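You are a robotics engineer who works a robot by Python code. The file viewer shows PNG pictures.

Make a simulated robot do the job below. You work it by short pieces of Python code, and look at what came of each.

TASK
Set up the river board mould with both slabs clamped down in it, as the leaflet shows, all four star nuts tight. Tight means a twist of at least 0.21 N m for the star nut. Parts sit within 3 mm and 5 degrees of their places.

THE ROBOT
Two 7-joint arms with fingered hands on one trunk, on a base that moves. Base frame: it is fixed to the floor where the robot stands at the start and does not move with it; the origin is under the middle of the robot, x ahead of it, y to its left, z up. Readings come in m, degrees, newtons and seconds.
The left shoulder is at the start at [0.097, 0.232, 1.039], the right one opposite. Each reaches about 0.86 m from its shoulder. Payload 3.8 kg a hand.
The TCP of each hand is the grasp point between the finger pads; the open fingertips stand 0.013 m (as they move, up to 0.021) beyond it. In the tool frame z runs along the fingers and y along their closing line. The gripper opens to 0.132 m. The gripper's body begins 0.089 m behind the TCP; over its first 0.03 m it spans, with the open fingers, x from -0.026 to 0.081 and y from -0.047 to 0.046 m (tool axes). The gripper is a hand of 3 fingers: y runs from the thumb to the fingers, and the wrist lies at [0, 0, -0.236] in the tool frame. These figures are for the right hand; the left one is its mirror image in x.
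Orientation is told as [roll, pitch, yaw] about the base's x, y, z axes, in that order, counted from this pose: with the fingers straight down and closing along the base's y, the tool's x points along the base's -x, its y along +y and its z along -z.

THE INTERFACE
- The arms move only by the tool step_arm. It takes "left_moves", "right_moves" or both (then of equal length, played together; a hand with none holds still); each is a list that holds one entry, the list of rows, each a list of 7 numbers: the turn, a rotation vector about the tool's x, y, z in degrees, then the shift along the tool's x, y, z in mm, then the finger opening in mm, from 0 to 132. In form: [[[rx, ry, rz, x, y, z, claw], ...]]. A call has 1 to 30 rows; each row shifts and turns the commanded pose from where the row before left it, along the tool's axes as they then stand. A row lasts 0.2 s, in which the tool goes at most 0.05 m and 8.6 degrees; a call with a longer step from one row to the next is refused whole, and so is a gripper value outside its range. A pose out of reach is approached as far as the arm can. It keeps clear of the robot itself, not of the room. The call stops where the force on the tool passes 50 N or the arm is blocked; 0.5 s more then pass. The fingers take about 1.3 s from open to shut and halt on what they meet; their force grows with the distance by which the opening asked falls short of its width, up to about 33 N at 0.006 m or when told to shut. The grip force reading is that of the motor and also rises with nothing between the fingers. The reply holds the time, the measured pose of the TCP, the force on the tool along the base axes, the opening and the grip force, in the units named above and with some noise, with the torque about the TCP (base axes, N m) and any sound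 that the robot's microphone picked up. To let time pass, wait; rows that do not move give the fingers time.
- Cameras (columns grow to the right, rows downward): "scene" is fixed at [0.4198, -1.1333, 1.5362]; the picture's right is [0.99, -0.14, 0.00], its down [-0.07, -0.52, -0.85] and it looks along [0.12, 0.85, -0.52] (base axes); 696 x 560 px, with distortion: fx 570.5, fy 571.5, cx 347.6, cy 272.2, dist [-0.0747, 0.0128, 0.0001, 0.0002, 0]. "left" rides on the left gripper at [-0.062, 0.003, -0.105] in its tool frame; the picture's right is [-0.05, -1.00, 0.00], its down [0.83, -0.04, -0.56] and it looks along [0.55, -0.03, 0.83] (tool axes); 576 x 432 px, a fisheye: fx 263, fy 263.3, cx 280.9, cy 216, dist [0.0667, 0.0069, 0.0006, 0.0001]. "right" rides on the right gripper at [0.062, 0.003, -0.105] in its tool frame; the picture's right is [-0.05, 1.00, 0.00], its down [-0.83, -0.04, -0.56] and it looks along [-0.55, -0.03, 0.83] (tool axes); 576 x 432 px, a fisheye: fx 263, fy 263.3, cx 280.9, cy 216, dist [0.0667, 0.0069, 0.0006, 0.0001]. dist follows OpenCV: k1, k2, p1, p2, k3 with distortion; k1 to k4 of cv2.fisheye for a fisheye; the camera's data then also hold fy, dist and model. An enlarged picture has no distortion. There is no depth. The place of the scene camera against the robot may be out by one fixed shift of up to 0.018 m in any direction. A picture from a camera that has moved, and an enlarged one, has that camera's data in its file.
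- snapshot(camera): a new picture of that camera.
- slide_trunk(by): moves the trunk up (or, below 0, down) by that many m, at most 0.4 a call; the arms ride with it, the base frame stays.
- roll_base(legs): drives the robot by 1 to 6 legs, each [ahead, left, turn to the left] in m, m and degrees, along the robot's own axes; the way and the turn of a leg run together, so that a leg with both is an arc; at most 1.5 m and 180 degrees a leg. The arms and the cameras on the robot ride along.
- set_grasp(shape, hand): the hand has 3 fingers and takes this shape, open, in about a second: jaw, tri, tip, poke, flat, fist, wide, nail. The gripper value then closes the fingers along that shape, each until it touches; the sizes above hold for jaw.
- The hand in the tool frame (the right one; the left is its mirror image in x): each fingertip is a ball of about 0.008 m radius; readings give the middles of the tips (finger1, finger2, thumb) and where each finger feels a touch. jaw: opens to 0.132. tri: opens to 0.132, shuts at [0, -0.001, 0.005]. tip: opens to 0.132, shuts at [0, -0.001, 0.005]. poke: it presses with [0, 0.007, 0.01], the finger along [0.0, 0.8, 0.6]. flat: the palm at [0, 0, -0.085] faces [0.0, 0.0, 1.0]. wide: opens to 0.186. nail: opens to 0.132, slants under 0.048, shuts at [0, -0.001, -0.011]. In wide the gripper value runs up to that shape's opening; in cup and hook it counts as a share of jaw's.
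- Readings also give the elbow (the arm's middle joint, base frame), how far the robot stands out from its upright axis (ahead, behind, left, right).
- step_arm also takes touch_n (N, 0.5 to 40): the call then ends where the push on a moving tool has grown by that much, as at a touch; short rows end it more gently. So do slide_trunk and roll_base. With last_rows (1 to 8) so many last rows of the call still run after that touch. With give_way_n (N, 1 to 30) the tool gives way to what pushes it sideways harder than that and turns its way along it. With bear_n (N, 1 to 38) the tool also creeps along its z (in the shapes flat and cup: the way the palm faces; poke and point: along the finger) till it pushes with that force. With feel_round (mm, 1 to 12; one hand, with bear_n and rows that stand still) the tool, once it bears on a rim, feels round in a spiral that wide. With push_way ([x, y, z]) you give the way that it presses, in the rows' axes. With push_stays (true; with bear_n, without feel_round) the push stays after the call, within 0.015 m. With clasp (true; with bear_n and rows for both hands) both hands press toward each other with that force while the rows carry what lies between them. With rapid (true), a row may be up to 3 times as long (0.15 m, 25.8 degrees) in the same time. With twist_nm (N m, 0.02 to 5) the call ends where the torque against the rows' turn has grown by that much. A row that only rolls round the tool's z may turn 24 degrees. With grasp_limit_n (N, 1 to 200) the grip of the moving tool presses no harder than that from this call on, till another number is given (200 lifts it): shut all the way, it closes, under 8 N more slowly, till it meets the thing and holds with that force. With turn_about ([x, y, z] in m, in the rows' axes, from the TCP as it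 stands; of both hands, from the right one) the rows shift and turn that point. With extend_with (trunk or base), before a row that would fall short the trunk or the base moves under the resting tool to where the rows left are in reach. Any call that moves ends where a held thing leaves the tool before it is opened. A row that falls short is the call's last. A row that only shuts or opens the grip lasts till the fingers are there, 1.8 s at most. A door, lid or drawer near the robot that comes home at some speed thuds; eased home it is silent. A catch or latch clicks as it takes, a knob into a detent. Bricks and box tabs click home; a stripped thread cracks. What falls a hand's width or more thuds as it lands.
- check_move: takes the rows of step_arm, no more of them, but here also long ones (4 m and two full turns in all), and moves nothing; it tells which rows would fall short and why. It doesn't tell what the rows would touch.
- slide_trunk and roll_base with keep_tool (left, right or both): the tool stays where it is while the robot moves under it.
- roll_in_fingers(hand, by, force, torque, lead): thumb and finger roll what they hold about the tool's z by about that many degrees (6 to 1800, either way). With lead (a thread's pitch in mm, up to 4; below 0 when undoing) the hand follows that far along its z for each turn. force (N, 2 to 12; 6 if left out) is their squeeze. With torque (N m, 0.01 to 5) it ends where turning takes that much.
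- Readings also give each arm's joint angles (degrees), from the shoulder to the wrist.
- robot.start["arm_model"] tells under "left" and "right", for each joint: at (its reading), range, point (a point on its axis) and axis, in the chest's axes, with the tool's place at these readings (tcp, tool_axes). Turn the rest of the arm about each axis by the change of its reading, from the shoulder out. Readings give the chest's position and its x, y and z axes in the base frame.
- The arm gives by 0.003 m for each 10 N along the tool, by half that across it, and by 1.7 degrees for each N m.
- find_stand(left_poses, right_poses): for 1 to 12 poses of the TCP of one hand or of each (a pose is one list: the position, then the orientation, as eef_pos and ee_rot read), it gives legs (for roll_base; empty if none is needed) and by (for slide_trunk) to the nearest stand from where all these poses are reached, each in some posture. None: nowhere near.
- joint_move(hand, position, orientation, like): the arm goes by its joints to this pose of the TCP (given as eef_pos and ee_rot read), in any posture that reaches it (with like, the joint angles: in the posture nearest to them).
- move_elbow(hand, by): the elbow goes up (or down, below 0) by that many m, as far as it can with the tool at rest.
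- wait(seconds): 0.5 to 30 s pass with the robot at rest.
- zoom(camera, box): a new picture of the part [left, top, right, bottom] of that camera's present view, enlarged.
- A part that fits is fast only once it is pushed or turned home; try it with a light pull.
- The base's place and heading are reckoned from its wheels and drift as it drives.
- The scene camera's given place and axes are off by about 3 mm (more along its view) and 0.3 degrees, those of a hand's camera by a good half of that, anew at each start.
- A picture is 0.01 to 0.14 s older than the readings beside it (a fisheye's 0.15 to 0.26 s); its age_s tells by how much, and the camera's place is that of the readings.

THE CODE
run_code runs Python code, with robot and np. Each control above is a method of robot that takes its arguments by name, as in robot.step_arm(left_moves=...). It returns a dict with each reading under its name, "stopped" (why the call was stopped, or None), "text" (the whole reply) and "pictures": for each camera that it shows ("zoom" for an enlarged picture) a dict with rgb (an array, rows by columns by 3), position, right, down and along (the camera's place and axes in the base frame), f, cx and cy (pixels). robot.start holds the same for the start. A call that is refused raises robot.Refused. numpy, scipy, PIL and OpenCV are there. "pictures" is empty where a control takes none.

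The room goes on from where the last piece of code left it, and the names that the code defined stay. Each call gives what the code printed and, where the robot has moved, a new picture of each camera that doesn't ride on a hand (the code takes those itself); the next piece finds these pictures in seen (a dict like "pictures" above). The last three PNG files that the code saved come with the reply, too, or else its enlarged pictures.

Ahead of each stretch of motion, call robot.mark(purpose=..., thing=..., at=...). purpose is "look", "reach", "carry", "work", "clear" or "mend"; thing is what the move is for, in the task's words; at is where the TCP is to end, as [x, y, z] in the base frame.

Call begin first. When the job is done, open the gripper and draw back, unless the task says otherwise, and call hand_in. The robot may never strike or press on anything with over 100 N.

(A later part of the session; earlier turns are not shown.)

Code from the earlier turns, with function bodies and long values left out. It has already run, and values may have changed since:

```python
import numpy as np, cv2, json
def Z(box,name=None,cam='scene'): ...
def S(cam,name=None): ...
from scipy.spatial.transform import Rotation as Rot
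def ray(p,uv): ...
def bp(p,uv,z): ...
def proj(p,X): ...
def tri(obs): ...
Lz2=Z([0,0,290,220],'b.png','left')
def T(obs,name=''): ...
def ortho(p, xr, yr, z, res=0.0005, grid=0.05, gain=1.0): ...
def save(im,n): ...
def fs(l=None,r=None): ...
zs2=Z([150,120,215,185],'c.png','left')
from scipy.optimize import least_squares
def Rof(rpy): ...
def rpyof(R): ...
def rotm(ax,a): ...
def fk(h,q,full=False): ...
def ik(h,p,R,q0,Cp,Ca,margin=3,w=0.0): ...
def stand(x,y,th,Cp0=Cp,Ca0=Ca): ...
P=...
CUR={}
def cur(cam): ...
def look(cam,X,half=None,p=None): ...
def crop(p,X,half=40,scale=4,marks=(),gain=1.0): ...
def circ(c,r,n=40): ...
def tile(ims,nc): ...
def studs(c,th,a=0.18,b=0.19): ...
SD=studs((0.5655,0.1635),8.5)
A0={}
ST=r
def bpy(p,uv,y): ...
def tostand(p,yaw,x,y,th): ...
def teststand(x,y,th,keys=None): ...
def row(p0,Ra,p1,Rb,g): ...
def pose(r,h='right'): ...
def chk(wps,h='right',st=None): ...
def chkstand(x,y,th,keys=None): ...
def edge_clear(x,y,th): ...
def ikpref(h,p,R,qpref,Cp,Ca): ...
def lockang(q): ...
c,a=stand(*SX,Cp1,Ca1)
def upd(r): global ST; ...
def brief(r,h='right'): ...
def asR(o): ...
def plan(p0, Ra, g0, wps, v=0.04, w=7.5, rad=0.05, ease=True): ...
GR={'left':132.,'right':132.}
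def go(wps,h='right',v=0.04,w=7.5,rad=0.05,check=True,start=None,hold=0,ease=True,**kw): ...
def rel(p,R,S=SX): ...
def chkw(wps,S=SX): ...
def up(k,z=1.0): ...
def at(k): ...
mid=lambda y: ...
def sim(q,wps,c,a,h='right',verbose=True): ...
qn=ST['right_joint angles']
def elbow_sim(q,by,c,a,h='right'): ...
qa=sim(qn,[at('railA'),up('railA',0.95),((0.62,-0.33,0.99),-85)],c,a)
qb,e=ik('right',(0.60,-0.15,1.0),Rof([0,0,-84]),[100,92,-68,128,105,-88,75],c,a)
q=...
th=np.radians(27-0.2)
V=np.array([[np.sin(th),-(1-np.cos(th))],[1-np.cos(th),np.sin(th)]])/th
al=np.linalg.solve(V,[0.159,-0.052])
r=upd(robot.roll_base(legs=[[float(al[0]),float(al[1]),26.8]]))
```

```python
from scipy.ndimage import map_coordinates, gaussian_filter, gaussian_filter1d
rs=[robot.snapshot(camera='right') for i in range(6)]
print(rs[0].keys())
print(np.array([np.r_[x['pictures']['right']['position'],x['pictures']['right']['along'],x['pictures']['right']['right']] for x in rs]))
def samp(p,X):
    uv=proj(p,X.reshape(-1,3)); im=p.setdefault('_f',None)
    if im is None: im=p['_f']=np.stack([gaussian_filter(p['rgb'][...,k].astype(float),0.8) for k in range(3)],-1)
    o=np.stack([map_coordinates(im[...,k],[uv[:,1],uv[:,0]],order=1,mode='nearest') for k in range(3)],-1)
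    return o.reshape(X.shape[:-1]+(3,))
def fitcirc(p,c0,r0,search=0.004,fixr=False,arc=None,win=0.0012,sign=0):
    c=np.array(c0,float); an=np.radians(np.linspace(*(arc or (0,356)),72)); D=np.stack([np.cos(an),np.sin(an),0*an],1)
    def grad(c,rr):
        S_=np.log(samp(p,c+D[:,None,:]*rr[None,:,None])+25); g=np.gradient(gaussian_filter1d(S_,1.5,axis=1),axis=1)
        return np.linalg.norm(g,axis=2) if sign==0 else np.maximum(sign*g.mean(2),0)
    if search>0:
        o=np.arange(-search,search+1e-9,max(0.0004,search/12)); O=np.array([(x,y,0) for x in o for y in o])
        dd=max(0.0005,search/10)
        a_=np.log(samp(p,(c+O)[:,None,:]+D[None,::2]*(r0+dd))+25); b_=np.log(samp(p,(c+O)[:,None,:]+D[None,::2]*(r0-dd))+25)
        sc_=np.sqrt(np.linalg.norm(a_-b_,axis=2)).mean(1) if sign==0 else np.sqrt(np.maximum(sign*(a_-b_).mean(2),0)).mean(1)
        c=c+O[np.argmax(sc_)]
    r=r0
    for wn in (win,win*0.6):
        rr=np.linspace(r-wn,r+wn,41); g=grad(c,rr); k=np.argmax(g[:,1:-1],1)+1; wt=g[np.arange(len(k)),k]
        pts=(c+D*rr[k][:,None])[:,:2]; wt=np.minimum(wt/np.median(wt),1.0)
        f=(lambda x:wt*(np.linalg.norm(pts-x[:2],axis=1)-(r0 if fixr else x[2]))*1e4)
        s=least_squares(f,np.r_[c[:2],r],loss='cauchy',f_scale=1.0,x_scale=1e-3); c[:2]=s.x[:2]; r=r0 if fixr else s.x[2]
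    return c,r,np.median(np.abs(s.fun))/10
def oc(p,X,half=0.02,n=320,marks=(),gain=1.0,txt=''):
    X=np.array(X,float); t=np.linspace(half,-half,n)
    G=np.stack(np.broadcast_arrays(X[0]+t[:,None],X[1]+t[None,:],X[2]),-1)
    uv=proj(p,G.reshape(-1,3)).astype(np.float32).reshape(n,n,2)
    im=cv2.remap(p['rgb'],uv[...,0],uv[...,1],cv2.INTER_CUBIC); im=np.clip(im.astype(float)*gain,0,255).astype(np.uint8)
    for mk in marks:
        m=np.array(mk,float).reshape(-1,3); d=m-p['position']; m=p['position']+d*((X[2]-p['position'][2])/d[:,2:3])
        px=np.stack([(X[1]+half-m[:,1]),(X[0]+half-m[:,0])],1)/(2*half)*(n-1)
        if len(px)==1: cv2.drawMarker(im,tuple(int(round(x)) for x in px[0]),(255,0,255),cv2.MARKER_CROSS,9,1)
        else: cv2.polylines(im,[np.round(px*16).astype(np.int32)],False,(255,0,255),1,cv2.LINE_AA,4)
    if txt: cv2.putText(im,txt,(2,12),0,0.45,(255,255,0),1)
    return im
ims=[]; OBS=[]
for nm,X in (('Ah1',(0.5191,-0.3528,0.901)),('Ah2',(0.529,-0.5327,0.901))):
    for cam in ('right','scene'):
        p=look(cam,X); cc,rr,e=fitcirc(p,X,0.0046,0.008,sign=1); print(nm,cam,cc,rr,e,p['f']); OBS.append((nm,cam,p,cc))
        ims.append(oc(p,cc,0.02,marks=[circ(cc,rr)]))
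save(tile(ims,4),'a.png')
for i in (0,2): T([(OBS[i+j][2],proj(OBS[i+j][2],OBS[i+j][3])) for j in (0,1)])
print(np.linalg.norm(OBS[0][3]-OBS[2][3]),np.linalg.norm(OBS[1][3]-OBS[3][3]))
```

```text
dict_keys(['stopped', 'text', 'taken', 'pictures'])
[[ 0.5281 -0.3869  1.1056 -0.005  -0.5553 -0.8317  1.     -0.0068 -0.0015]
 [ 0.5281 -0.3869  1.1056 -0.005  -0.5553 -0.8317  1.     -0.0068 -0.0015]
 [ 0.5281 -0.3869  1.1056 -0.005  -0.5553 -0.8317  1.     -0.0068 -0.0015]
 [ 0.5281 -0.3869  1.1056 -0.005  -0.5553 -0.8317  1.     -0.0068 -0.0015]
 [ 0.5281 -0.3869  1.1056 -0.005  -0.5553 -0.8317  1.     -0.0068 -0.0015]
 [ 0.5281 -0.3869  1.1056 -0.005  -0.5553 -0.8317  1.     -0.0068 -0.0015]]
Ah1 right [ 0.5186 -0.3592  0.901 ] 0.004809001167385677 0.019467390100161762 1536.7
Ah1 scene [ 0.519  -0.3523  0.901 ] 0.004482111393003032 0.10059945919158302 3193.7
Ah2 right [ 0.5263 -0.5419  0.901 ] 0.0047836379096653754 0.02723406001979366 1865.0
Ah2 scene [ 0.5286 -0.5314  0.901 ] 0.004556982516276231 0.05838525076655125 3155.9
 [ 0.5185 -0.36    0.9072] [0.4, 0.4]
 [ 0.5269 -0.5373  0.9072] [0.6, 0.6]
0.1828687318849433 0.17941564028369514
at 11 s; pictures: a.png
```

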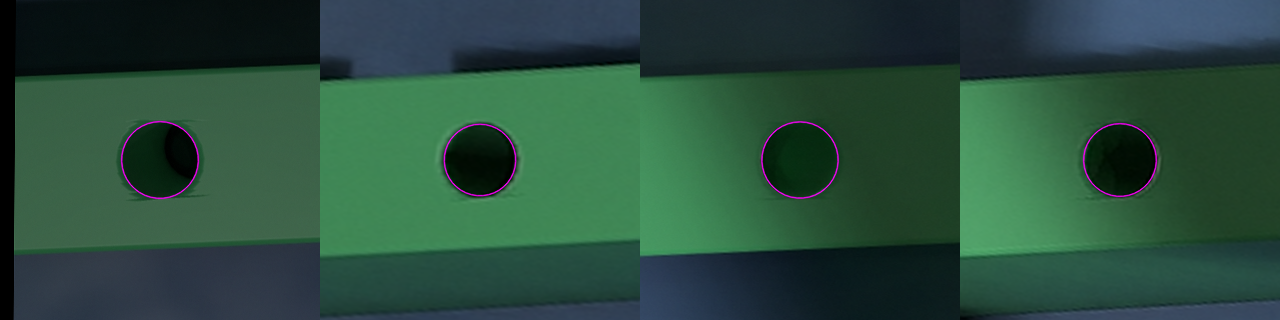

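```python
def atz(p,X,z):
    d=np.array(X)-p['position']; return p['position']+d*(z-p['position'][2])/d[2]
DB=[]  # (name, cam, picture-pose, uv, tool pose)
def slim(p): return {k:v for k,v in p.items() if k not in('rgb','_f')}
def rec(nm,cam,p,X,st=None): DB.append(dict(n=nm,cam=cam,p=slim(p),uv=proj(p,X),tool=pose(st or ST,cam) if cam!='scene' else None,t=(st or ST)['clock']))
for nm,cam,p,cc in OBS: rec(nm+'_tray',cam,p,cc)
h1=atz(OBS[0][2],OBS[0][3],0.9042); h2=atz(OBS[2][2],OBS[2][3],0.9042); cA=(h1+h2)/2
yawA=np.degrees(np.arctan2(*(h2-h1)[[1,0]])); print(cA,yawA)
robot.mark(purpose='reach',thing='long rail',at=[float(cA[0]),float(cA[1]),0.893])
r=go([((cA[0],cA[1],0.945),yawA,50),((cA[0],cA[1],0.893),yawA,44)],v=0.025,hold=1)
def holes(cam,items,r0,search=0.006,sign=1,half=None,name='a.png',store=True,hw=0.02,gain=1.0,**kw):
    cur(cam); out=[]; ims=[]
    for nm,X in items:
        p=look(cam,X,half); cc,rr,e=fitcirc(p,X,r0,search,sign=sign,**kw); print(nm,cam,cc,'r %.2f e %.2f f %d'%(rr*1000,e,p['f'])); out.append((p,cc,rr))
        if store: rec(nm,cam,p,cc)
        ims.append(oc(p,cc,hw,marks=[circ(cc,rr)],txt=nm,gain=gain))
    if name: save(tile(ims,4),name)
    return out
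o2=holes('right',[('Ah1_tray',h1),('Ah2_tray',h2)],0.00475)
save(CUR['right']['rgb'],'b.png')
for i in (0,1): T([(OBS[2*i][2],proj(OBS[2*i][2],OBS[2*i][3])),(o2[i][0],proj(o2[i][0],o2[i][1]))])
cur('scene'); save(look('scene',cA,60)['rgb'],'c.png')
```

```text
[ 0.5225 -0.4496  0.9042] -87.59471804786996
t 12.7 pos [ 0.5226 -0.4516  0.8935] rot [-0.1, 0.1, -87.4] F [-0.2, -0.1, -0.5] M [0.01, -0.02, 0.0] w 0.0455 gf 10.5 q [-47.0, 58.7, 58.9, 132.3, 83.8, -93.9, 28.4] stopped: None
   > right joints allow a turn about the tool's z of: [140.0, -200.0]
Ah1_tray right [ 0.5165 -0.3585  0.9042] r 4.11 e 0.16 f 1536
Ah2_tray right [ 0.5239 -0.5343  0.9042] r 4.46 e 0.26 f 1589
 [ 0.518  -0.3607  0.9111] [1.1, 1.1]
 [ 0.5252 -0.5447  0.8974] [1.1, 1.1]
at 13 s; pictures: scene, a.png, b.png, c.png
```

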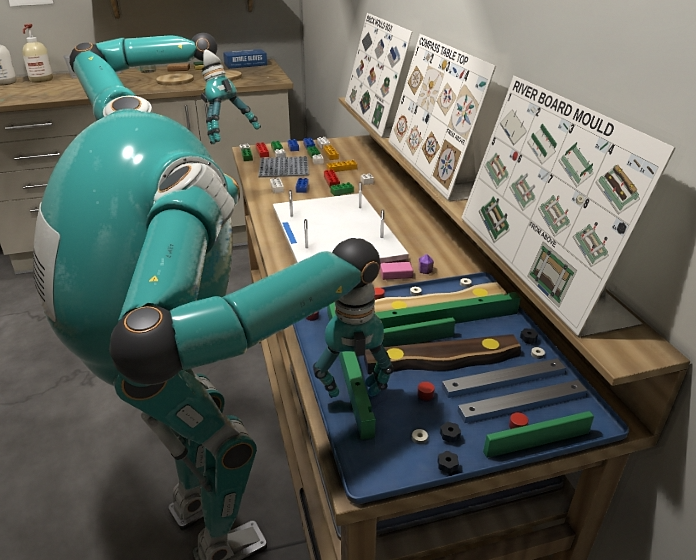

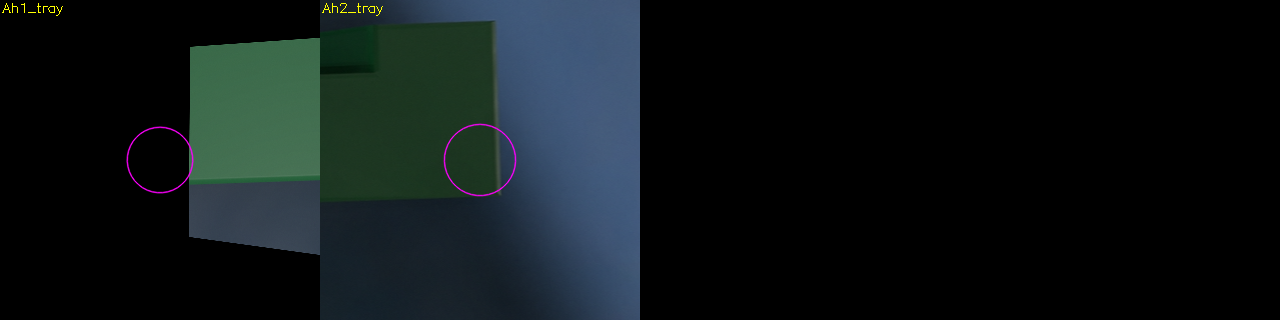

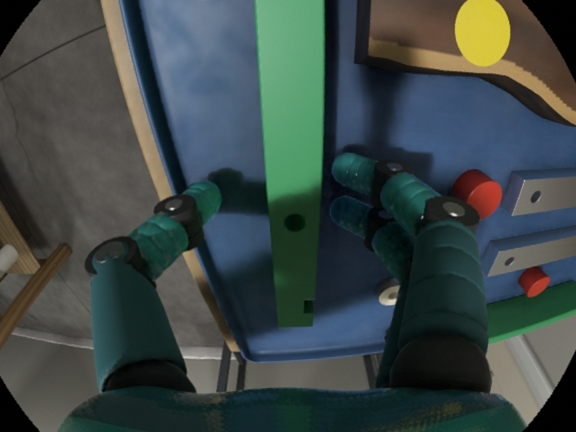

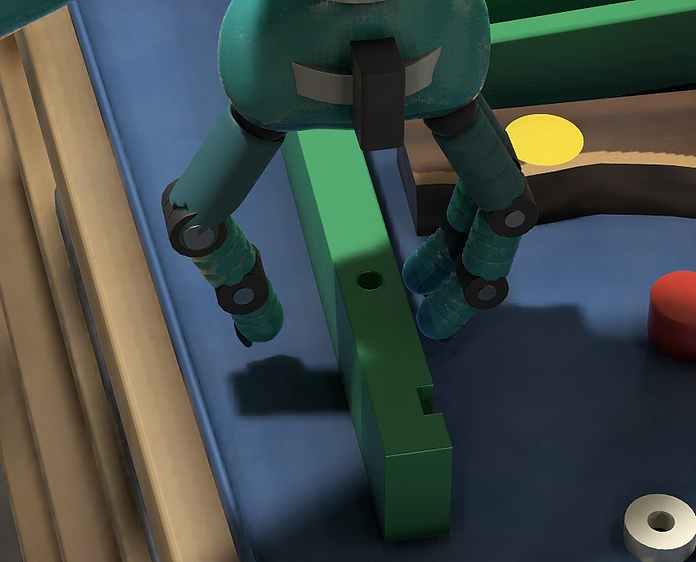

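```python
DB=[d for d in DB if d['t']<12]
print(r['text'])
cur('scene'); cur('right'); cur('left')
zt6=Z([280,250,640,530],'a.png')
pA=Z([180,0,400,120],'b.png','right')
pl_=look('left',(0.52,-0.25,0.9),45); save(pl_['rgb'],'c.png')
o3=holes('right',[('Ah2_tray2',(0.523,-0.455,0.9042))],0.00475,search=0.012,name=None)
o4=holes('scene',[('Ah2_tray2',(0.523,-0.452,0.9042))],0.00475,search=0.012,name=None)
```

```text
clock: 12.7
left_eef_pos: [0.3305, 0.421, 1.0593]
left_ee_rot: [-0.3, 25.3, 131.2]
left_force: [0.0, 0.1, 0.4]
left_moment: [0.01, 0.04, -0.02]
left_grip_width: 0.132
left_finger_force: 0.0
left_shape: jaw
left_fingertips: [[-0.0115, 0.0739, 0.0057], [0.0121, 0.0744, 0.0047], [0.0001, -0.0754, 0.0031]]
left_joint angles: [111.6, 117.4, -86.6, 119.1, -51.8, 75.4, 37.7]
left_elbow: [-0.0336, 0.4584, 1.256]
right_eef_pos: [0.5226, -0.4516, 0.8935]
right_ee_rot: [-0.1, 0.1, -87.4]
right_force: [-0.2, -0.1, -0.5]
right_moment: [0.01, -0.02, 0.0]
right_grip_width: 0.0455
right_finger_force: 10.5
right_shape: jaw
right_fingertips: [[0.0127, 0.028, 0.0046], [-0.0116, 0.0278, 0.0037], [0.0005, -0.0332, 0.0039]]
right_joint angles: [-47.0, 58.7, 58.9, 132.3, 83.8, -93.9, 28.4]
right_elbow: [0.2535, -0.5784, 1.1141]
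right joints allow a turn about the tool's z of: [140.0, -200.0]
trunk travel left (down, up): [-0.445, 0.037]
robot x, y, heading: [0.1595, -0.053, 26.7]
stands out: [0.45, 0.28, 0.619, 0.585]
chest position: [0.1717, -0.0475, 1.1487]
chest axes: [[0.858, 0.4302, -0.2806], [-0.4482, 0.8939, 0.0], [0.2509, 0.1258, 0.9598]]
Ah2_tray2 right [ 0.5277 -0.4547  0.9042] r 4.72 e 0.05 f 1865
Ah2_tray2 scene [ 0.5299 -0.451   0.9042] r 4.46 e 0.11 f 3177
at 13 s; pictures: a.png, b.png, c.png
```

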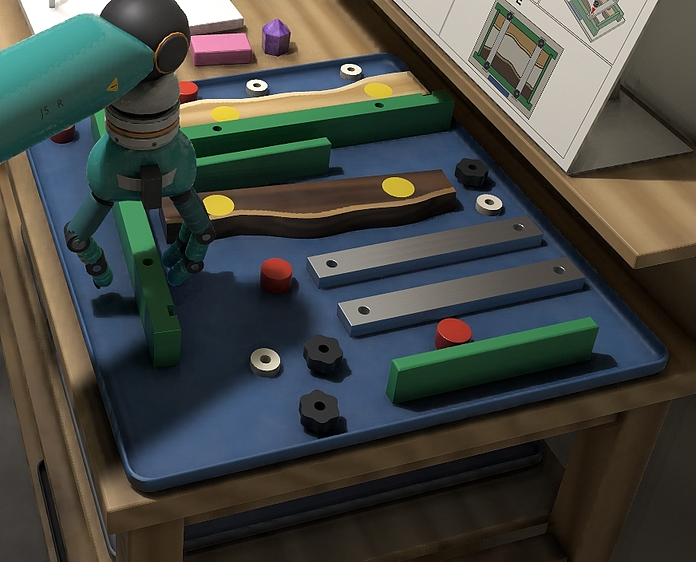

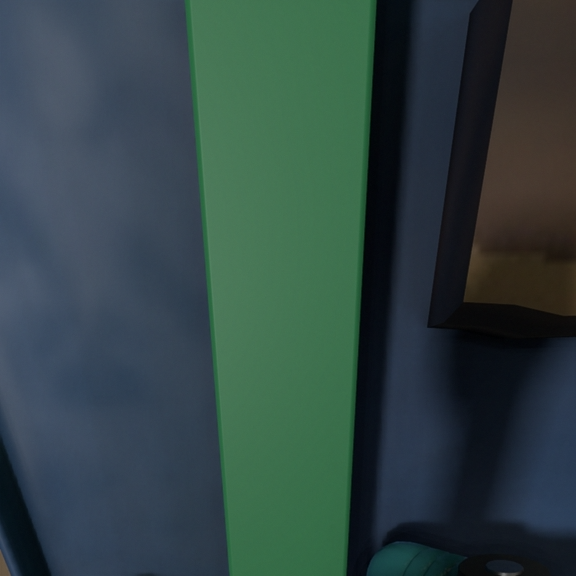

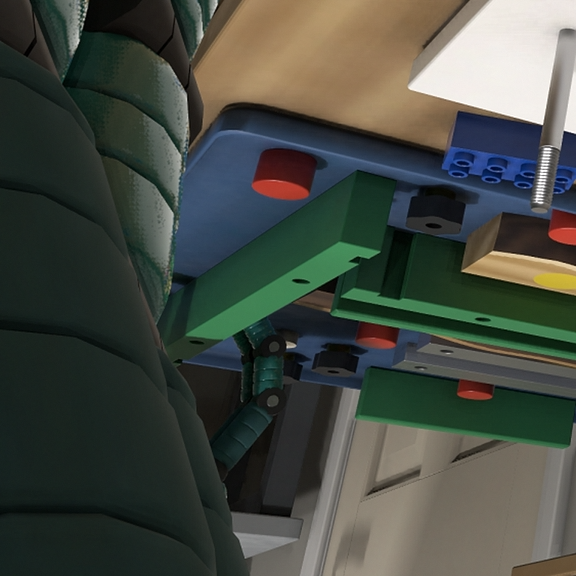

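```python
def fitline(p,A,B,win=0.003,n=40,ch=None,sign=0):
    A=np.array(A,float);B=np.array(B,float); u=(B-A)/np.linalg.norm(B-A); nn=np.array([-u[1],u[0],0]); nn/=np.linalg.norm(nn)
    t=np.linspace(0,1,n); base=A+(B-A)*t[:,None]; off=np.zeros(n)
    for wn in (win,min(win,0.0008)):
        rr=np.linspace(-wn,wn,61); X=base[:,None,:]+nn*(off[:,None]+rr[None,:])[...,None]
        S_=np.log(samp(p,X)+25)
        if ch is not None: S_=(S_@np.array(ch,float))[...,None]
        g=np.gradient(gaussian_filter1d(S_,1.5,axis=1),axis=1)
        g=np.linalg.norm(g,axis=2) if sign==0 else np.maximum(sign*g.mean(2),0)
        k=np.argmax(g[:,1:-1],1)+1; o=off+rr[k]
        s=least_squares(lambda x:(x[0]+x[1]*t-o)*1e4,[np.median(o),0],loss='cauchy',f_scale=1.5,x_scale=1e-3); off=s.x[0]+s.x[1]*t
    return A+nn*off[0],B+nn*off[-1],np.median(np.abs(s.fun))/10
GREEN=[0,1,-1]
pB=Z([230,130,360,340],None,'right')
z=0.9038
e1=fitline(pA,(0.513,-0.375,z),(0.515,-0.42,z),0.004,ch=GREEN); e2=fitline(pA,(0.535,-0.375,z),(0.537,-0.42,z),0.004,ch=GREEN)
e3=fitline(pB,(0.517,-0.46,z),(0.519,-0.50,z),0.004,ch=GREEN); e4=fitline(pB,(0.539,-0.46,z),(0.541,-0.50,z),0.004,ch=GREEN)
for e in (e1,e2,e3,e4): print(e)
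m=np.array([(e1[0]+e2[0])/2,(e1[1]+e2[1])/2,(e3[0]+e4[0])/2,(e3[1]+e4[1])/2]); k=np.polyfit(m[:,1],m[:,0],1); print(m,k)
yawA=-90-np.degrees(np.arctan(k[0])); h2=o3[0][1]; cA=h2+0.09*np.array([np.sin(np.arctan(k[0])),np.cos(np.arctan(k[0])),0]); print(yawA,cA)
print('left cam hole1',bp(pl_,(301,281),0.904),bp(pl_,(197,342),0.904))
print(chk([((cA[0],cA[1],0.896),[0,0,yawA]),((cA[0]+0.01,cA[1],0.96),[0,0,yawA]),((0.62,-0.33,0.99),[0,0,-85])]))
```

```text
(array([ 0.5138, -0.375 ,  0.9038]), array([ 0.5153, -0.42  ,  0.9038]), np.float64(0.018684117785012007))
(array([ 0.5362, -0.3749,  0.9038]), array([ 0.5377, -0.42  ,  0.9038]), np.float64(0.024865569734074805))
(array([ 0.5169, -0.46  ,  0.9038]), array([ 0.5178, -0.5001,  0.9038]), np.float64(0.061142206885742456))
(array([ 0.5389, -0.46  ,  0.9038]), array([ 0.5403, -0.5   ,  0.9038]), np.float64(0.040636586565458446))
[[ 0.525  -0.375   0.9038]
 [ 0.5265 -0.42    0.9038]
 [ 0.5279 -0.46    0.9038]
 [ 0.529  -0.5     0.9038]] [-0.0326  0.5128]
-88.13107053890455 [ 0.5248 -0.3647  0.9042]
left cam hole1 [ 0.5213 -0.271   0.904 ] [ 0.5283 -0.4497  0.904 ]
every row is in reach
right fingertips at the last pose, as now bent (base frame): [[0.646, -0.314, 0.985], [0.648, -0.338, 0.985], [0.587, -0.331, 0.985]]
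at 13 s; pictures: scene, 253_zoom.png
```

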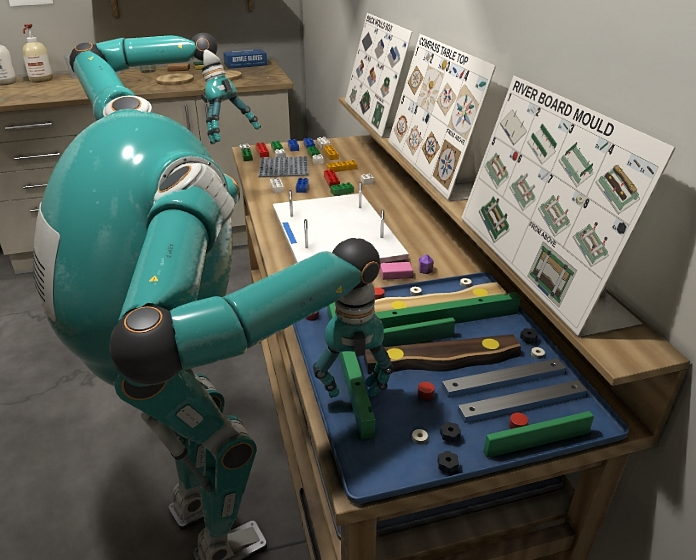

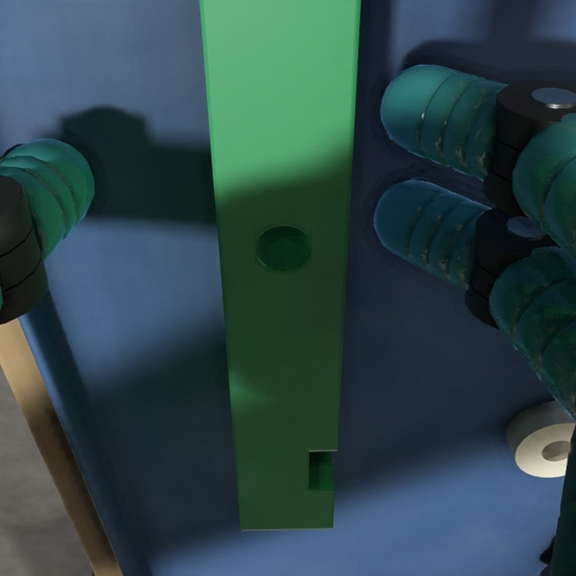

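```python
robot.mark(purpose='reach',thing='long rail',at=[float(cA[0]),float(cA[1]),0.895])
r=go([((0.5262,-0.425,0.897),yawA,38),((cA[0],cA[1],0.895),yawA,36)],v=0.025,hold=1,rad=0.02)
print(r['right_fingertips'])
o5=holes('right',[('Ah2_tray2',h2)],0.00475,search=0.005,name='a.png')
save(CUR['right']['rgb'],'b.png')
T([(o3[0][0],proj(o3[0][0],o3[0][1])),(o5[0][0],proj(o5[0][0],o5[0][1]))])
```

```text
t 14.1 pos [ 0.5243 -0.3602  0.8931] rot [0.1, -0.2, -88.5] F [0.2, 0.0, 1.0] M [-0.02, 0.04, -0.02] w 0.035 gf 0.1 q [-39.9, 69.6, 50.7, 141.8, 84.2, -92.4, 51.0] stopped: None
   > right_touch: [-, [-0.008, 0.035, 0.0069], -]
   > right joints allow a turn about the tool's z of: [120.0, -220.0]
[[0.0119, 0.0254, 0.0047], [-0.0129, 0.0268, 0.0062], [0.0002, -0.0272, 0.0037]]
Ah2_tray2 right [ 0.526  -0.4532  0.9042] r 4.75 e 0.03 f 1575
 [ 0.5269 -0.4555  0.9029] [0.9, 0.9]
at 14 s; pictures: scene, a.png, b.png
```

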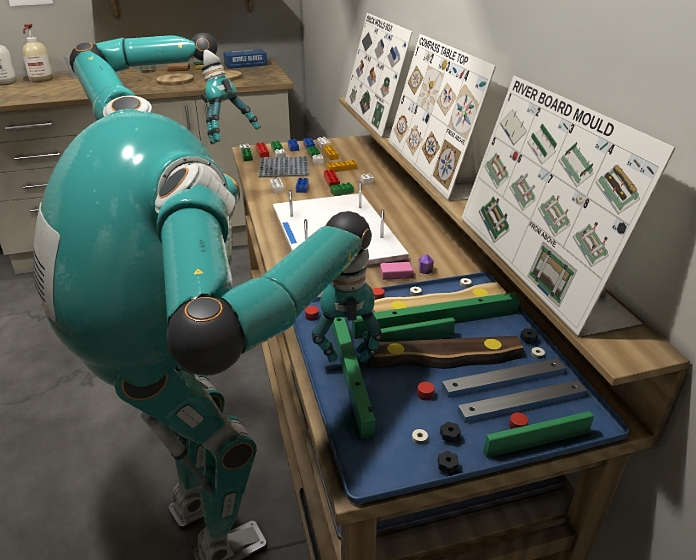

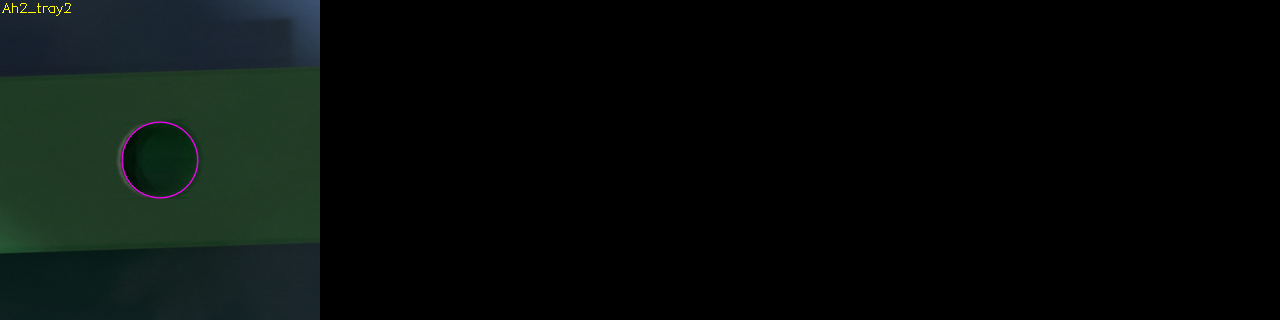

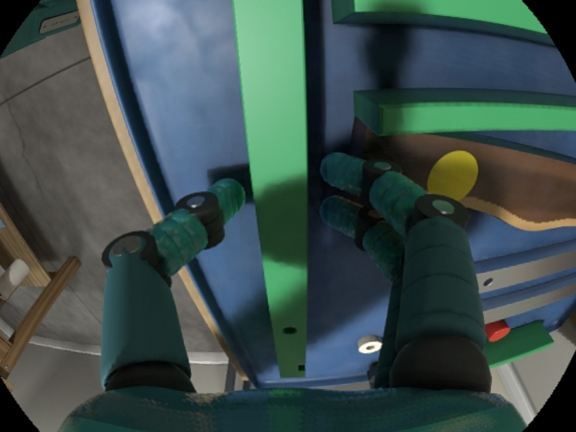

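```python
def grip(g,h='right',n=1,**kw):
    r=upd(robot.step_arm(**{h+'_moves':[[[0,0,0,0,0,0,float(g)]]*n]},**kw)); GR[h]=g; brief(r,h); print('   tips',r[h+'_fingertips']); return r
r=grip(0,n=2)
o6=holes('right',[('Ah2_tray3',o5[0][1])],0.00475,search=0.005,name=None,store=False)
p0,R0_=pose(ST); print('hole in tool',R0_.T@(o6[0][1]-p0))
robot.mark(purpose='carry',thing='long rail',at=[0.471,0.149,0.906])
r=go([((p0[0],p0[1],0.955),yawA),((0.62,-0.33,0.99),-85)],v=0.03,rad=0.03,hold=2)
save(cur('right')['rgb'],'a.png'); save(cur('left')['rgb'],'b.png'); cur('scene'); save(look('scene',ST['right_eef_pos'],110)['rgb'],'c.png')
```

```text
t 15.5 pos [ 0.525  -0.3609  0.892 ] rot [0.0, -0.1, -88.4] F [-0.3, -0.1, -0.6] M [0.02, 0.02, 0.01] w 0.0164 gf 32.9 q [-39.9, 69.4, 50.7, 141.8, 84.2, -92.3, 50.8] stopped: None
   > right_touch: [[0.0117, 0.0112, 0.0048], [-0.012, 0.012, 0.0049], [-0.0004, -0.0114, 0.004]]
   > right joints allow a turn about the tool's z of: [120.0, -220.0]
   tips [[0.0118, 0.0164, 0.0047], [-0.0122, 0.0155, 0.005], [-0.0004, -0.016, 0.0044]]
Ah2_tray3 right [ 0.5269 -0.4556  0.9042] r 4.69 e 0.03 f 1579
hole in tool [-0.0948 -0.0008 -0.012 ]
t 17.4 pos [ 0.6184 -0.3309  0.99  ] rot [0.2, 0.1, -85.0] F [0.5, 1.2, -2.9] M [0.02, 0.0, 0.02] w 0.0165 gf 33.1 q [-32.0, 90.3, 58.6, 123.8, 100.8, -96.8, 48.8] stopped: None
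   > right_touch: [[0.0107, 0.0113, 0.0045], [-0.0119, 0.0122, 0.0045], [-0.0004, -0.0113, 0.0043]]
   > right joints allow a turn about the tool's z of: [120.0, -220.0]
at 17 s; pictures: scene, a.png, b.png, c.png
```

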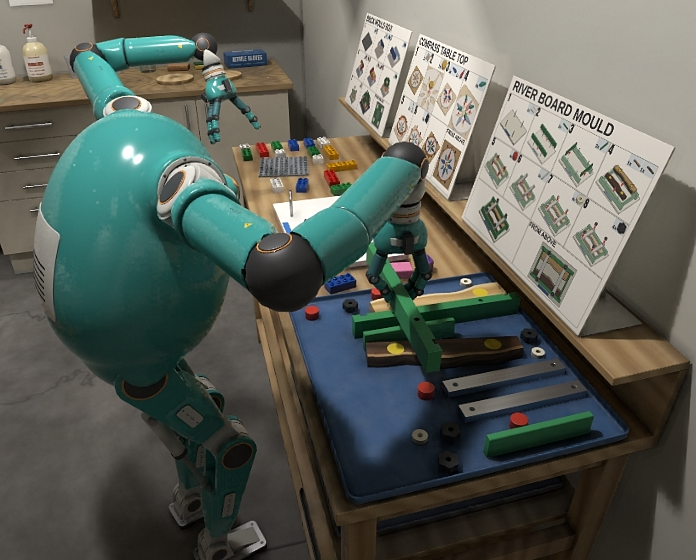

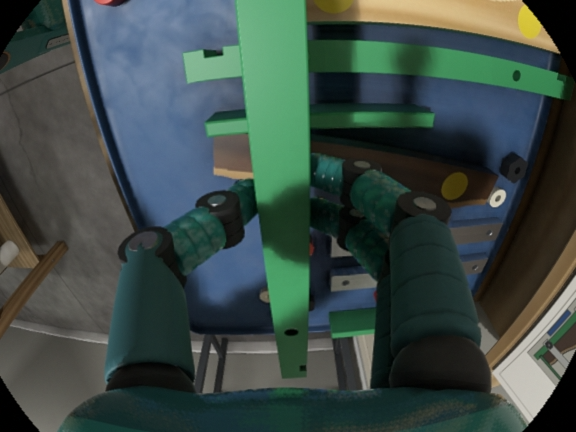

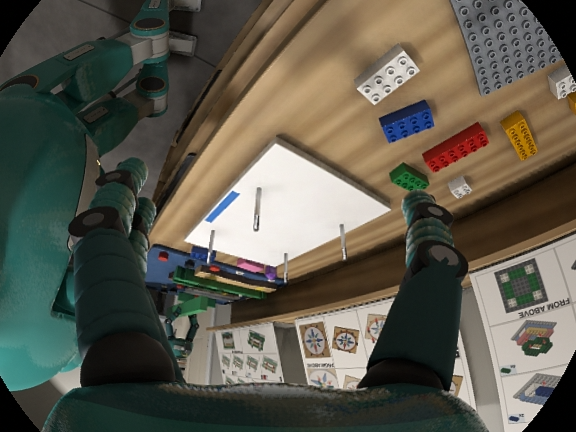

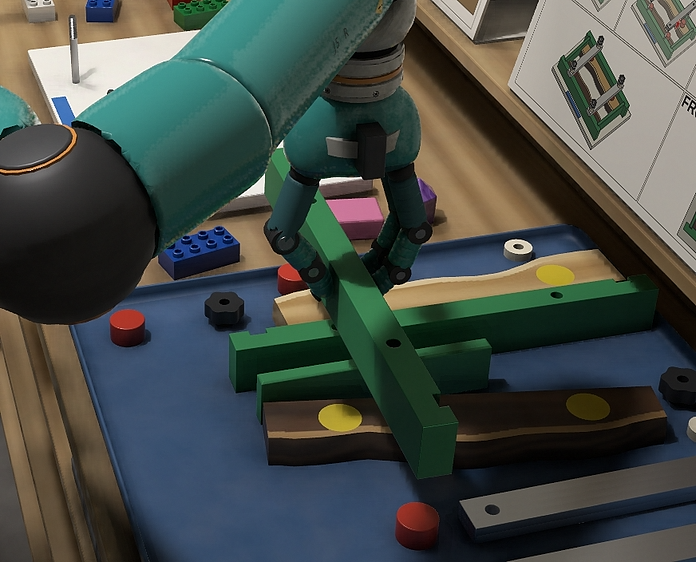

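```python
def chest(): return np.array(ST['chest position']),np.array(ST['chest axes']).T
c,a=chest(); qa=np.array(ST['right_joint angles'])
tgt=(0.59,-0.14,1.03)
qb,e=ik('right',tgt,Rof([0,0,-84]),[104,92,-70,128,107,-90,78],c,a); print(np.round(qb),e)
for t in np.linspace(0,1,7):
    p,R=fk('right',qa+(qb-qa)*t); p=c+a@p; R=a@R; print('   j',p,np.round(rpyof(R)),'ends',p+R@[0.17,0,0.03],p+R@[-0.18,0,0.03])
r=upd(robot.joint_move(hand='right',position=list(tgt),orientation=[0,0,-84],like=[float(x) for x in qb])); brief(r)
save(cur('right')['rgb'],'a.png'); cur('left'); cur('scene')
ims=[];A1={}
for k,s in SD.items():
    p=look('left',np.r_[s,0.918],42); A1[k]=p; print(k,p['f'])
    im=p['rgb'].copy()
    for z in (0.879,0.954):
        cv2.polylines(im,[np.round(proj(p,circ(np.r_[s,z],0.004))*16).astype(np.int32)],False,(255,0,0),1,cv2.LINE_AA,4)
    ims.append(im)
save(tile(ims,2),'b.png')
```

```text
[105.  94. -69. 132. 111. -90.  83.] 3.2058911798332195e-06
   j [ 0.6182 -0.3322  0.9892] [  0.   0. -85.] ends [ 0.6034 -0.1628  0.9595] [ 0.6343 -0.5114  0.959 ]
   j [ 0.6172 -0.2783  0.9756] [ -1.   5. -83.] ends [ 0.597  -0.1076  0.96  ] [ 0.6365 -0.4541  0.9305]
   j [ 0.6134 -0.2282  0.9736] [ -3.   7. -82.] ends [ 0.5868 -0.0579  0.9652] [ 0.6378 -0.4014  0.9213]
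   j [ 0.6075 -0.1877  0.9805] [ -3.   7. -80.] ends [ 0.5759 -0.0182  0.9724] [ 0.6363 -0.3601  0.928 ]
   j [ 0.601  -0.1596  0.9935] [ -3.   6. -79.] ends [0.568  0.0093 0.9802] [ 0.6316 -0.3332  0.9462]
   j [ 0.5951 -0.1442  1.0105] [ -2.   3. -81.] ends [0.5665 0.0247 0.9889] [ 0.6229 -0.3203  0.9717]
   j [ 0.59 -0.14  1.03] [  0.  -0. -84.] ends [0.5723 0.0291 1.    ] [ 0.6088 -0.319   1.    ]
t 22.7 pos [ 0.5907 -0.1407  1.0295] rot [-0.2, 0.2, -83.8] F [0.0, 0.5, -2.0] M [0.02, -0.03, 0.03] w 0.0165 gf 33.0 q [100.6, 94.2, -65.4, 131.5, 110.9, -90.9, 82.3] stopped: None
   > right_touch: [[0.0106, 0.0107, 0.0048], [-0.0114, 0.0116, 0.0048], [0.0, -0.0109, 0.0042]]
NR 1643.1
NL 1763.0
FR 1719.6
FL 1662.7
at 23 s; pictures: scene, a.png, b.png
```

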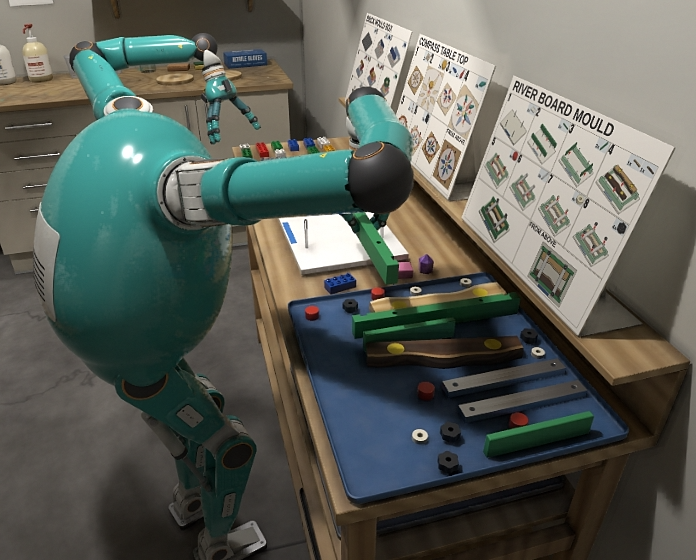

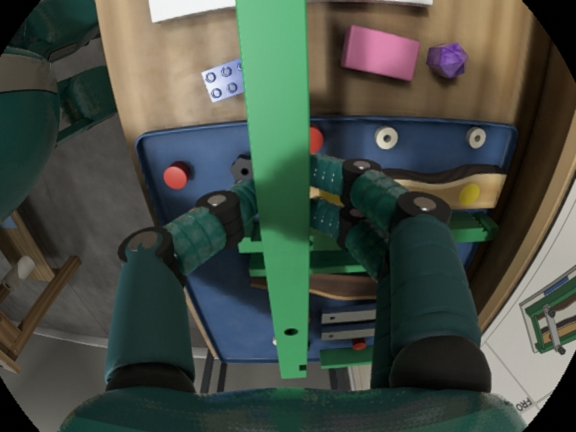

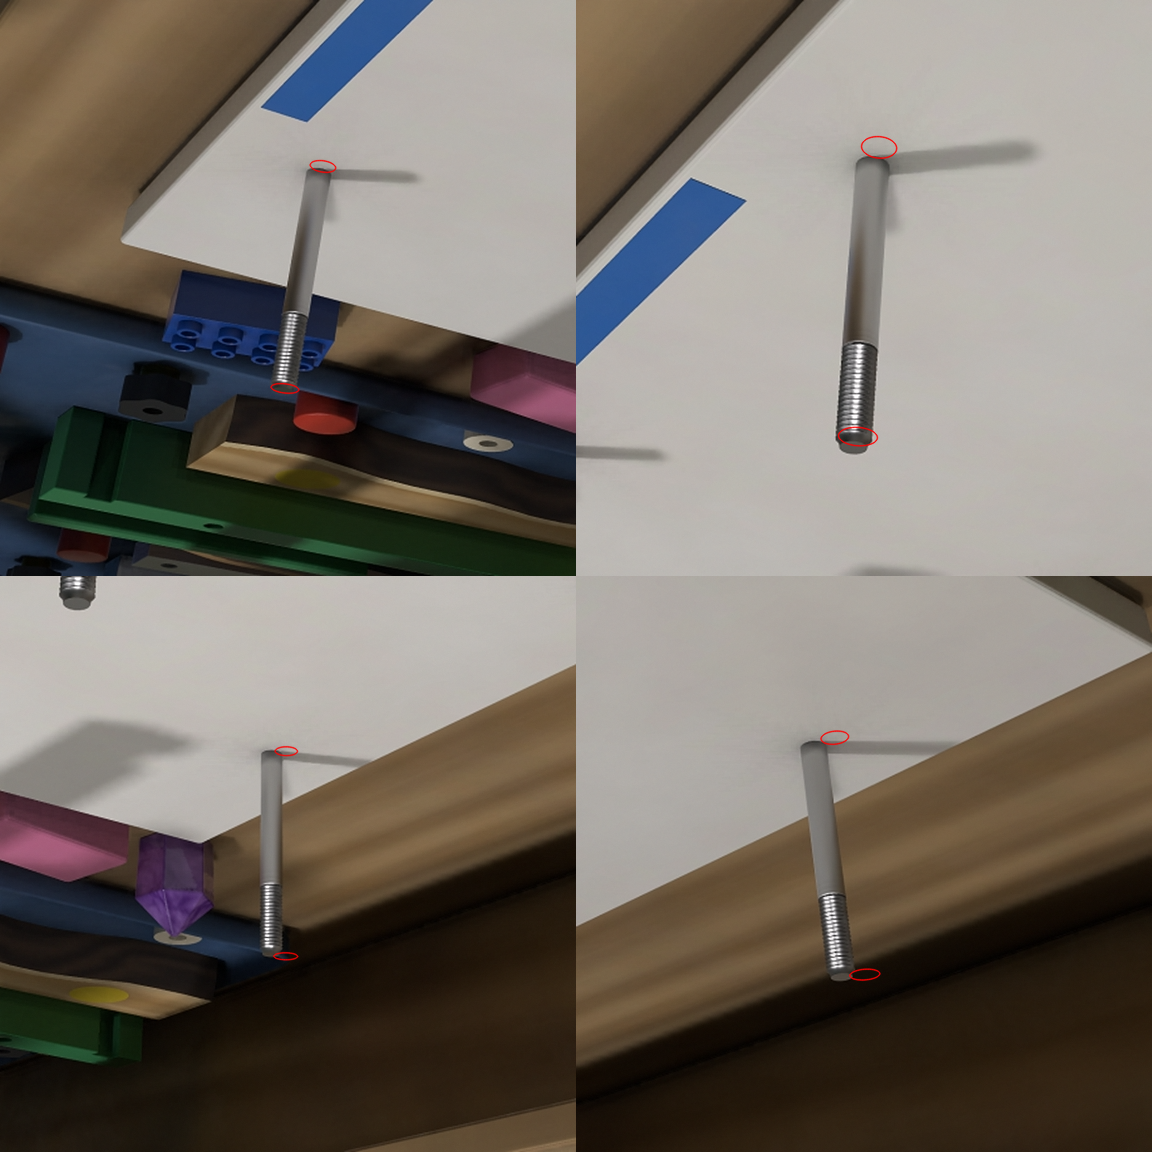

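```python
cN=(SD['NR']+SD['NL'])/2+[-0.001,-0.002]
ph=np.r_[cN,0.994]+Rof([0,0,-81.5])@[0.0048,0,0]
r=go([((0.50,0.05,1.01),-82),(ph,-81.5)],v=0.035,rad=0.1,hold=2)
save(cur('right')['rgb'],'a.png'); cur('left'); cur('scene')
save(look('left',np.r_[cN,0.95],90)['rgb'],'b.png'); save(look('scene',np.r_[cN,0.95],60)['rgb'],'c.png')
```

```text
t 25.5 pos [0.4715 0.1516 0.9942] rot [0.0, -0.2, -81.9] F [-0.5, -0.5, -3.3] M [-0.01, 0.01, -0.03] w 0.017 gf 33.1 q [114.7, 33.8, -74.1, 105.3, 101.8, -89.0, 114.9] stopped: None
   > right_touch: [[0.0104, 0.0111, 0.0048], [-0.0119, 0.0117, 0.0049], [-0.0005, -0.0106, 0.0038]]
   > right joints allow a turn about the tool's z of: [60.0, -280.0]
at 26 s; pictures: scene, a.png, b.png, c.png
```

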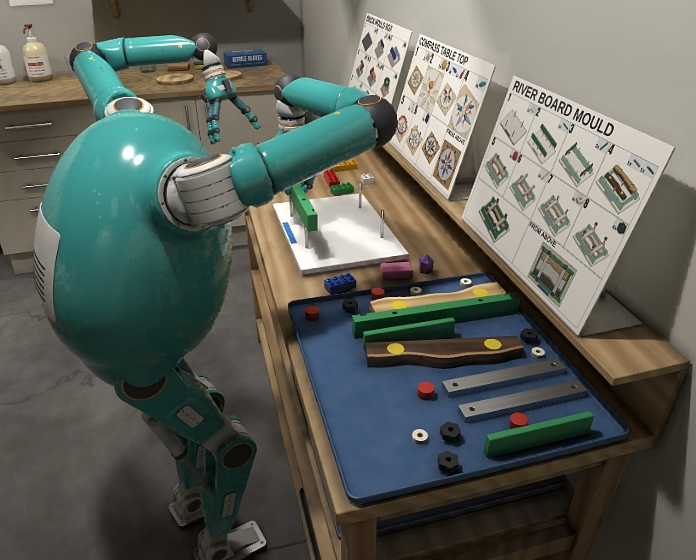

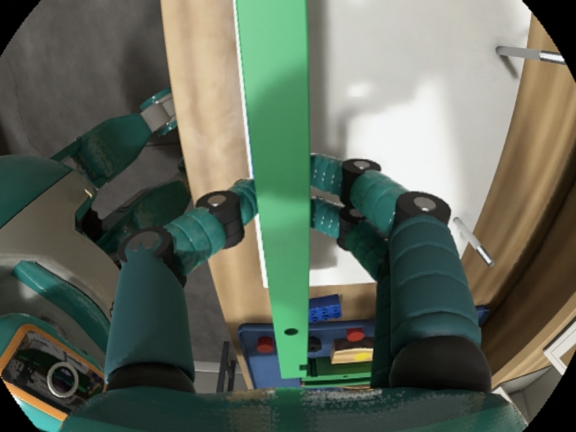

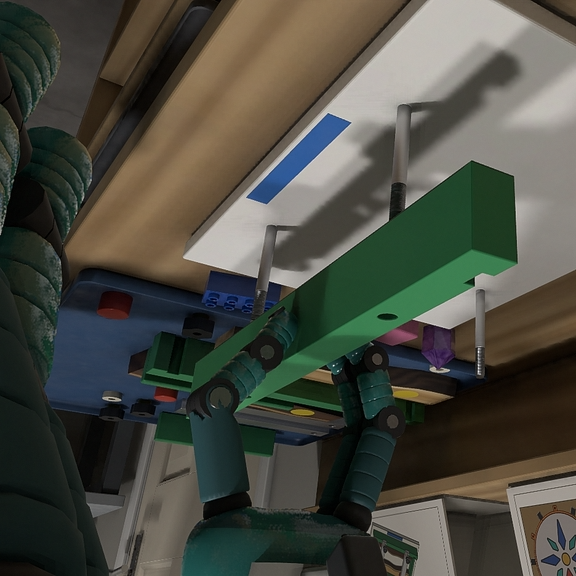

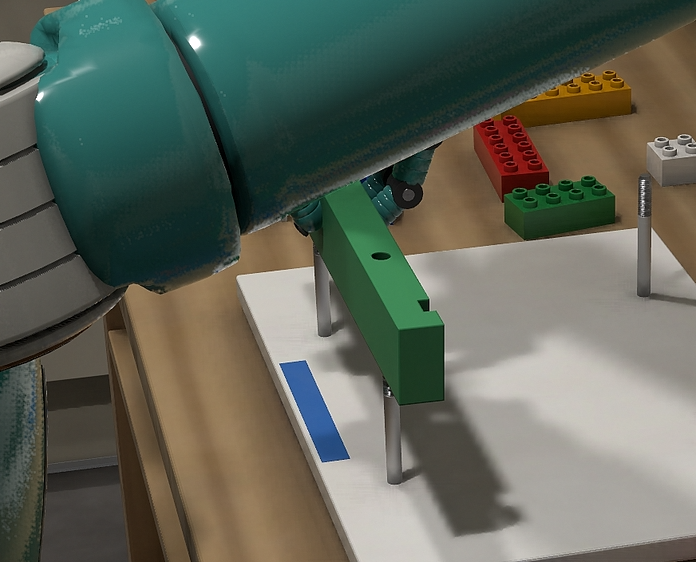

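```python
def corr(p,x):
    # x: dpos (mm, world), drot (deg, world)
    R=Rot.from_rotvec(np.array(x[3:6]),degrees=True).as_matrix(); q=dict(p)
    q['position']=p['position']+np.array(x[:3])/1000
    for k in('right','down','along'): q[k]=R@p[k]
    return q
def Rz(t): return Rot.from_euler('z',t,degrees=True).as_matrix()
MO=dict(x=565.5,y=163.5,z=877.,yaw=8.5,a=180.,b=190.,h=75.,W=258.,L=368.,t0=-126.,t1=-111.,tl=60.)
def mw(m,u,v,w=0): return (np.array([m['x'],m['y'],m['z']])+Rz(m['yaw'])@np.array([u,v,w],float))/1000
SG={'NR':(-1,-1),'NL':(-1,1),'FR':(1,-1),'FL':(1,1)}
def mpt(m,n):
    if n[0]=='b': s=SG[n[1:]]; return mw(m,s[0]*m['b']/2,s[1]*m['a']/2,0)
    if n[0]=='s': s=SG[n[1:]]; return mw(m,s[0]*m['b']/2,s[1]*m['a']/2,m['h'])
    if n[0]=='c': s=SG[n[1:]]; return mw(m,s[0]*m['W']/2,s[1]*m['L']/2,0)
    if n[0]=='t': s=SG[n[1:]]; return mw(m,m['t0'] if s[0]<0 else m['t1'],s[1]*m['tl'],0)
CL=[('L1',A1['NR'],{'bNR':(318,173),'sNR':(286,388),'tNR':(261,107),'tFR':(308,121),'cNR':(122,242)}),
('L1',A1['NL'],{'bNL':(296,165),'sNL':(277,447),'tNL':(115,178),'tFL':(169,201)}),
('L1',A1['FR'],{'bFR':(271,178),'sFR':(271,376),'cFR':(201,266)}),
('L1',A1['FL'],{'bFL':(238,171),'sFL':(264,400),'cFL':(574,75)}),
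('S',A0['scene','NR'],{'bNR':(353,367),'sNR':(346,196),'bNL':(262,174),'sNL':(253,16),'tNL':(203,213),'tFL':(237,209),'tFR':(294,337),'tNR':(259,341),'cNL':(146,98),'cNR':(321,500)}),
('S',A0['scene','FR'],{'bFR':(344,366),'sFR':(349,200),'bFL':(211,185),'sFL':(213,32),'cFR':(507,465),'cFL':(222,98)}),
('L0',Lz2,{'sFR':(321,160),'cNR':(557,508),'cFR':(514,132)}),
('L0',zs2,{'sNR':(220,415),'bNR':(397,226),'tNR':(274,437)})]
keys=list(MO); cams=['L1','S','L0']
def f(x):
    m=dict(zip(keys,x[:len(keys)])); cx=dict(zip(cams,x[len(keys):].reshape(-1,6))); r=[]
    for cn,p,d in CL:
        q=corr(p,cx[cn])
        for n,uv in d.items(): r+=list((proj(q,mpt(m,n))-uv)/1.0)
    r+=list(cx['L1']/[10,10,2,.2,.2,.7])+list(cx['S']/[8,8,8,.3,.3,.3])+list(cx['L0']/[1.7,1.7,1.7,.17,.17,.17])
    return np.array(r)
s=least_squares(f,np.r_[[MO[k] for k in keys],np.zeros(18)],loss='soft_l1')
print({k:round(v,2) for k,v in zip(keys,s.x)}); print(s.x[len(keys):].reshape(-1,6)); print(np.round(s.fun,1))
M0=dict(zip(keys,s.x)); CX0=dict(zip(cams,s.x[len(keys):].reshape(-1,6)))
```

```text
{'x': np.float64(564.28), 'y': np.float64(163.15), 'z': np.float64(879.09), 'yaw': np.float64(8.51), 'a': np.float64(179.09), 'b': np.float64(188.9), 'h': np.float64(73.95), 'W': np.float64(256.59), 'L': np.float64(365.05), 't0': np.float64(-126.16), 't1': np.float64(-111.43), 'tl': np.float64(59.52)}
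[[-9.5744  5.4158  0.9089  0.0532 -0.3107  0.5645]
 [-1.2614  2.321  -0.6586  0.0385 -0.1184  0.0481]
 [ 0.2591 -0.2407 -0.6028  0.067  -0.026  -0.0395]]
[ 1.  -0.4 -2.9  0.7  0.6 -0.7 -0.8 -0.1  0.4  0.3  0.1  1.3 -0.2 -0.4 -0.6  0.4  0.6 -0.4  0.4 -1.  -0.2  0.4 -0.2  0.5 -1.8 -0.9  0.4 -0.7  0.7
  1.1  0.6  0.1  0.7  0.1 -0.1  0.6  0.2 -0.2 -0.7  0.4 -0.4  0.1  0.9  0.6 -0.6  1.5  1.1 -0.6 -1.4 -2.5 -0.5  0.7  0.7 -0.1  0.2  1.   0.4 -1.2
 -0.4 -0.8 -1.1 -0.9  0.3  0.1  0.9  0.1 -0.1 -0.5  0.4 -0.3 -0.4  1.7 -0.2 -0.6 -1.   0.5  0.5  0.3 -1.6  0.8 -0.2  0.3 -0.1  0.1 -0.4  0.2  0.2
 -0.1 -0.4  0.4 -0.2 -0.2]
at 26 s; pictures: none, as the robot has not moved
```

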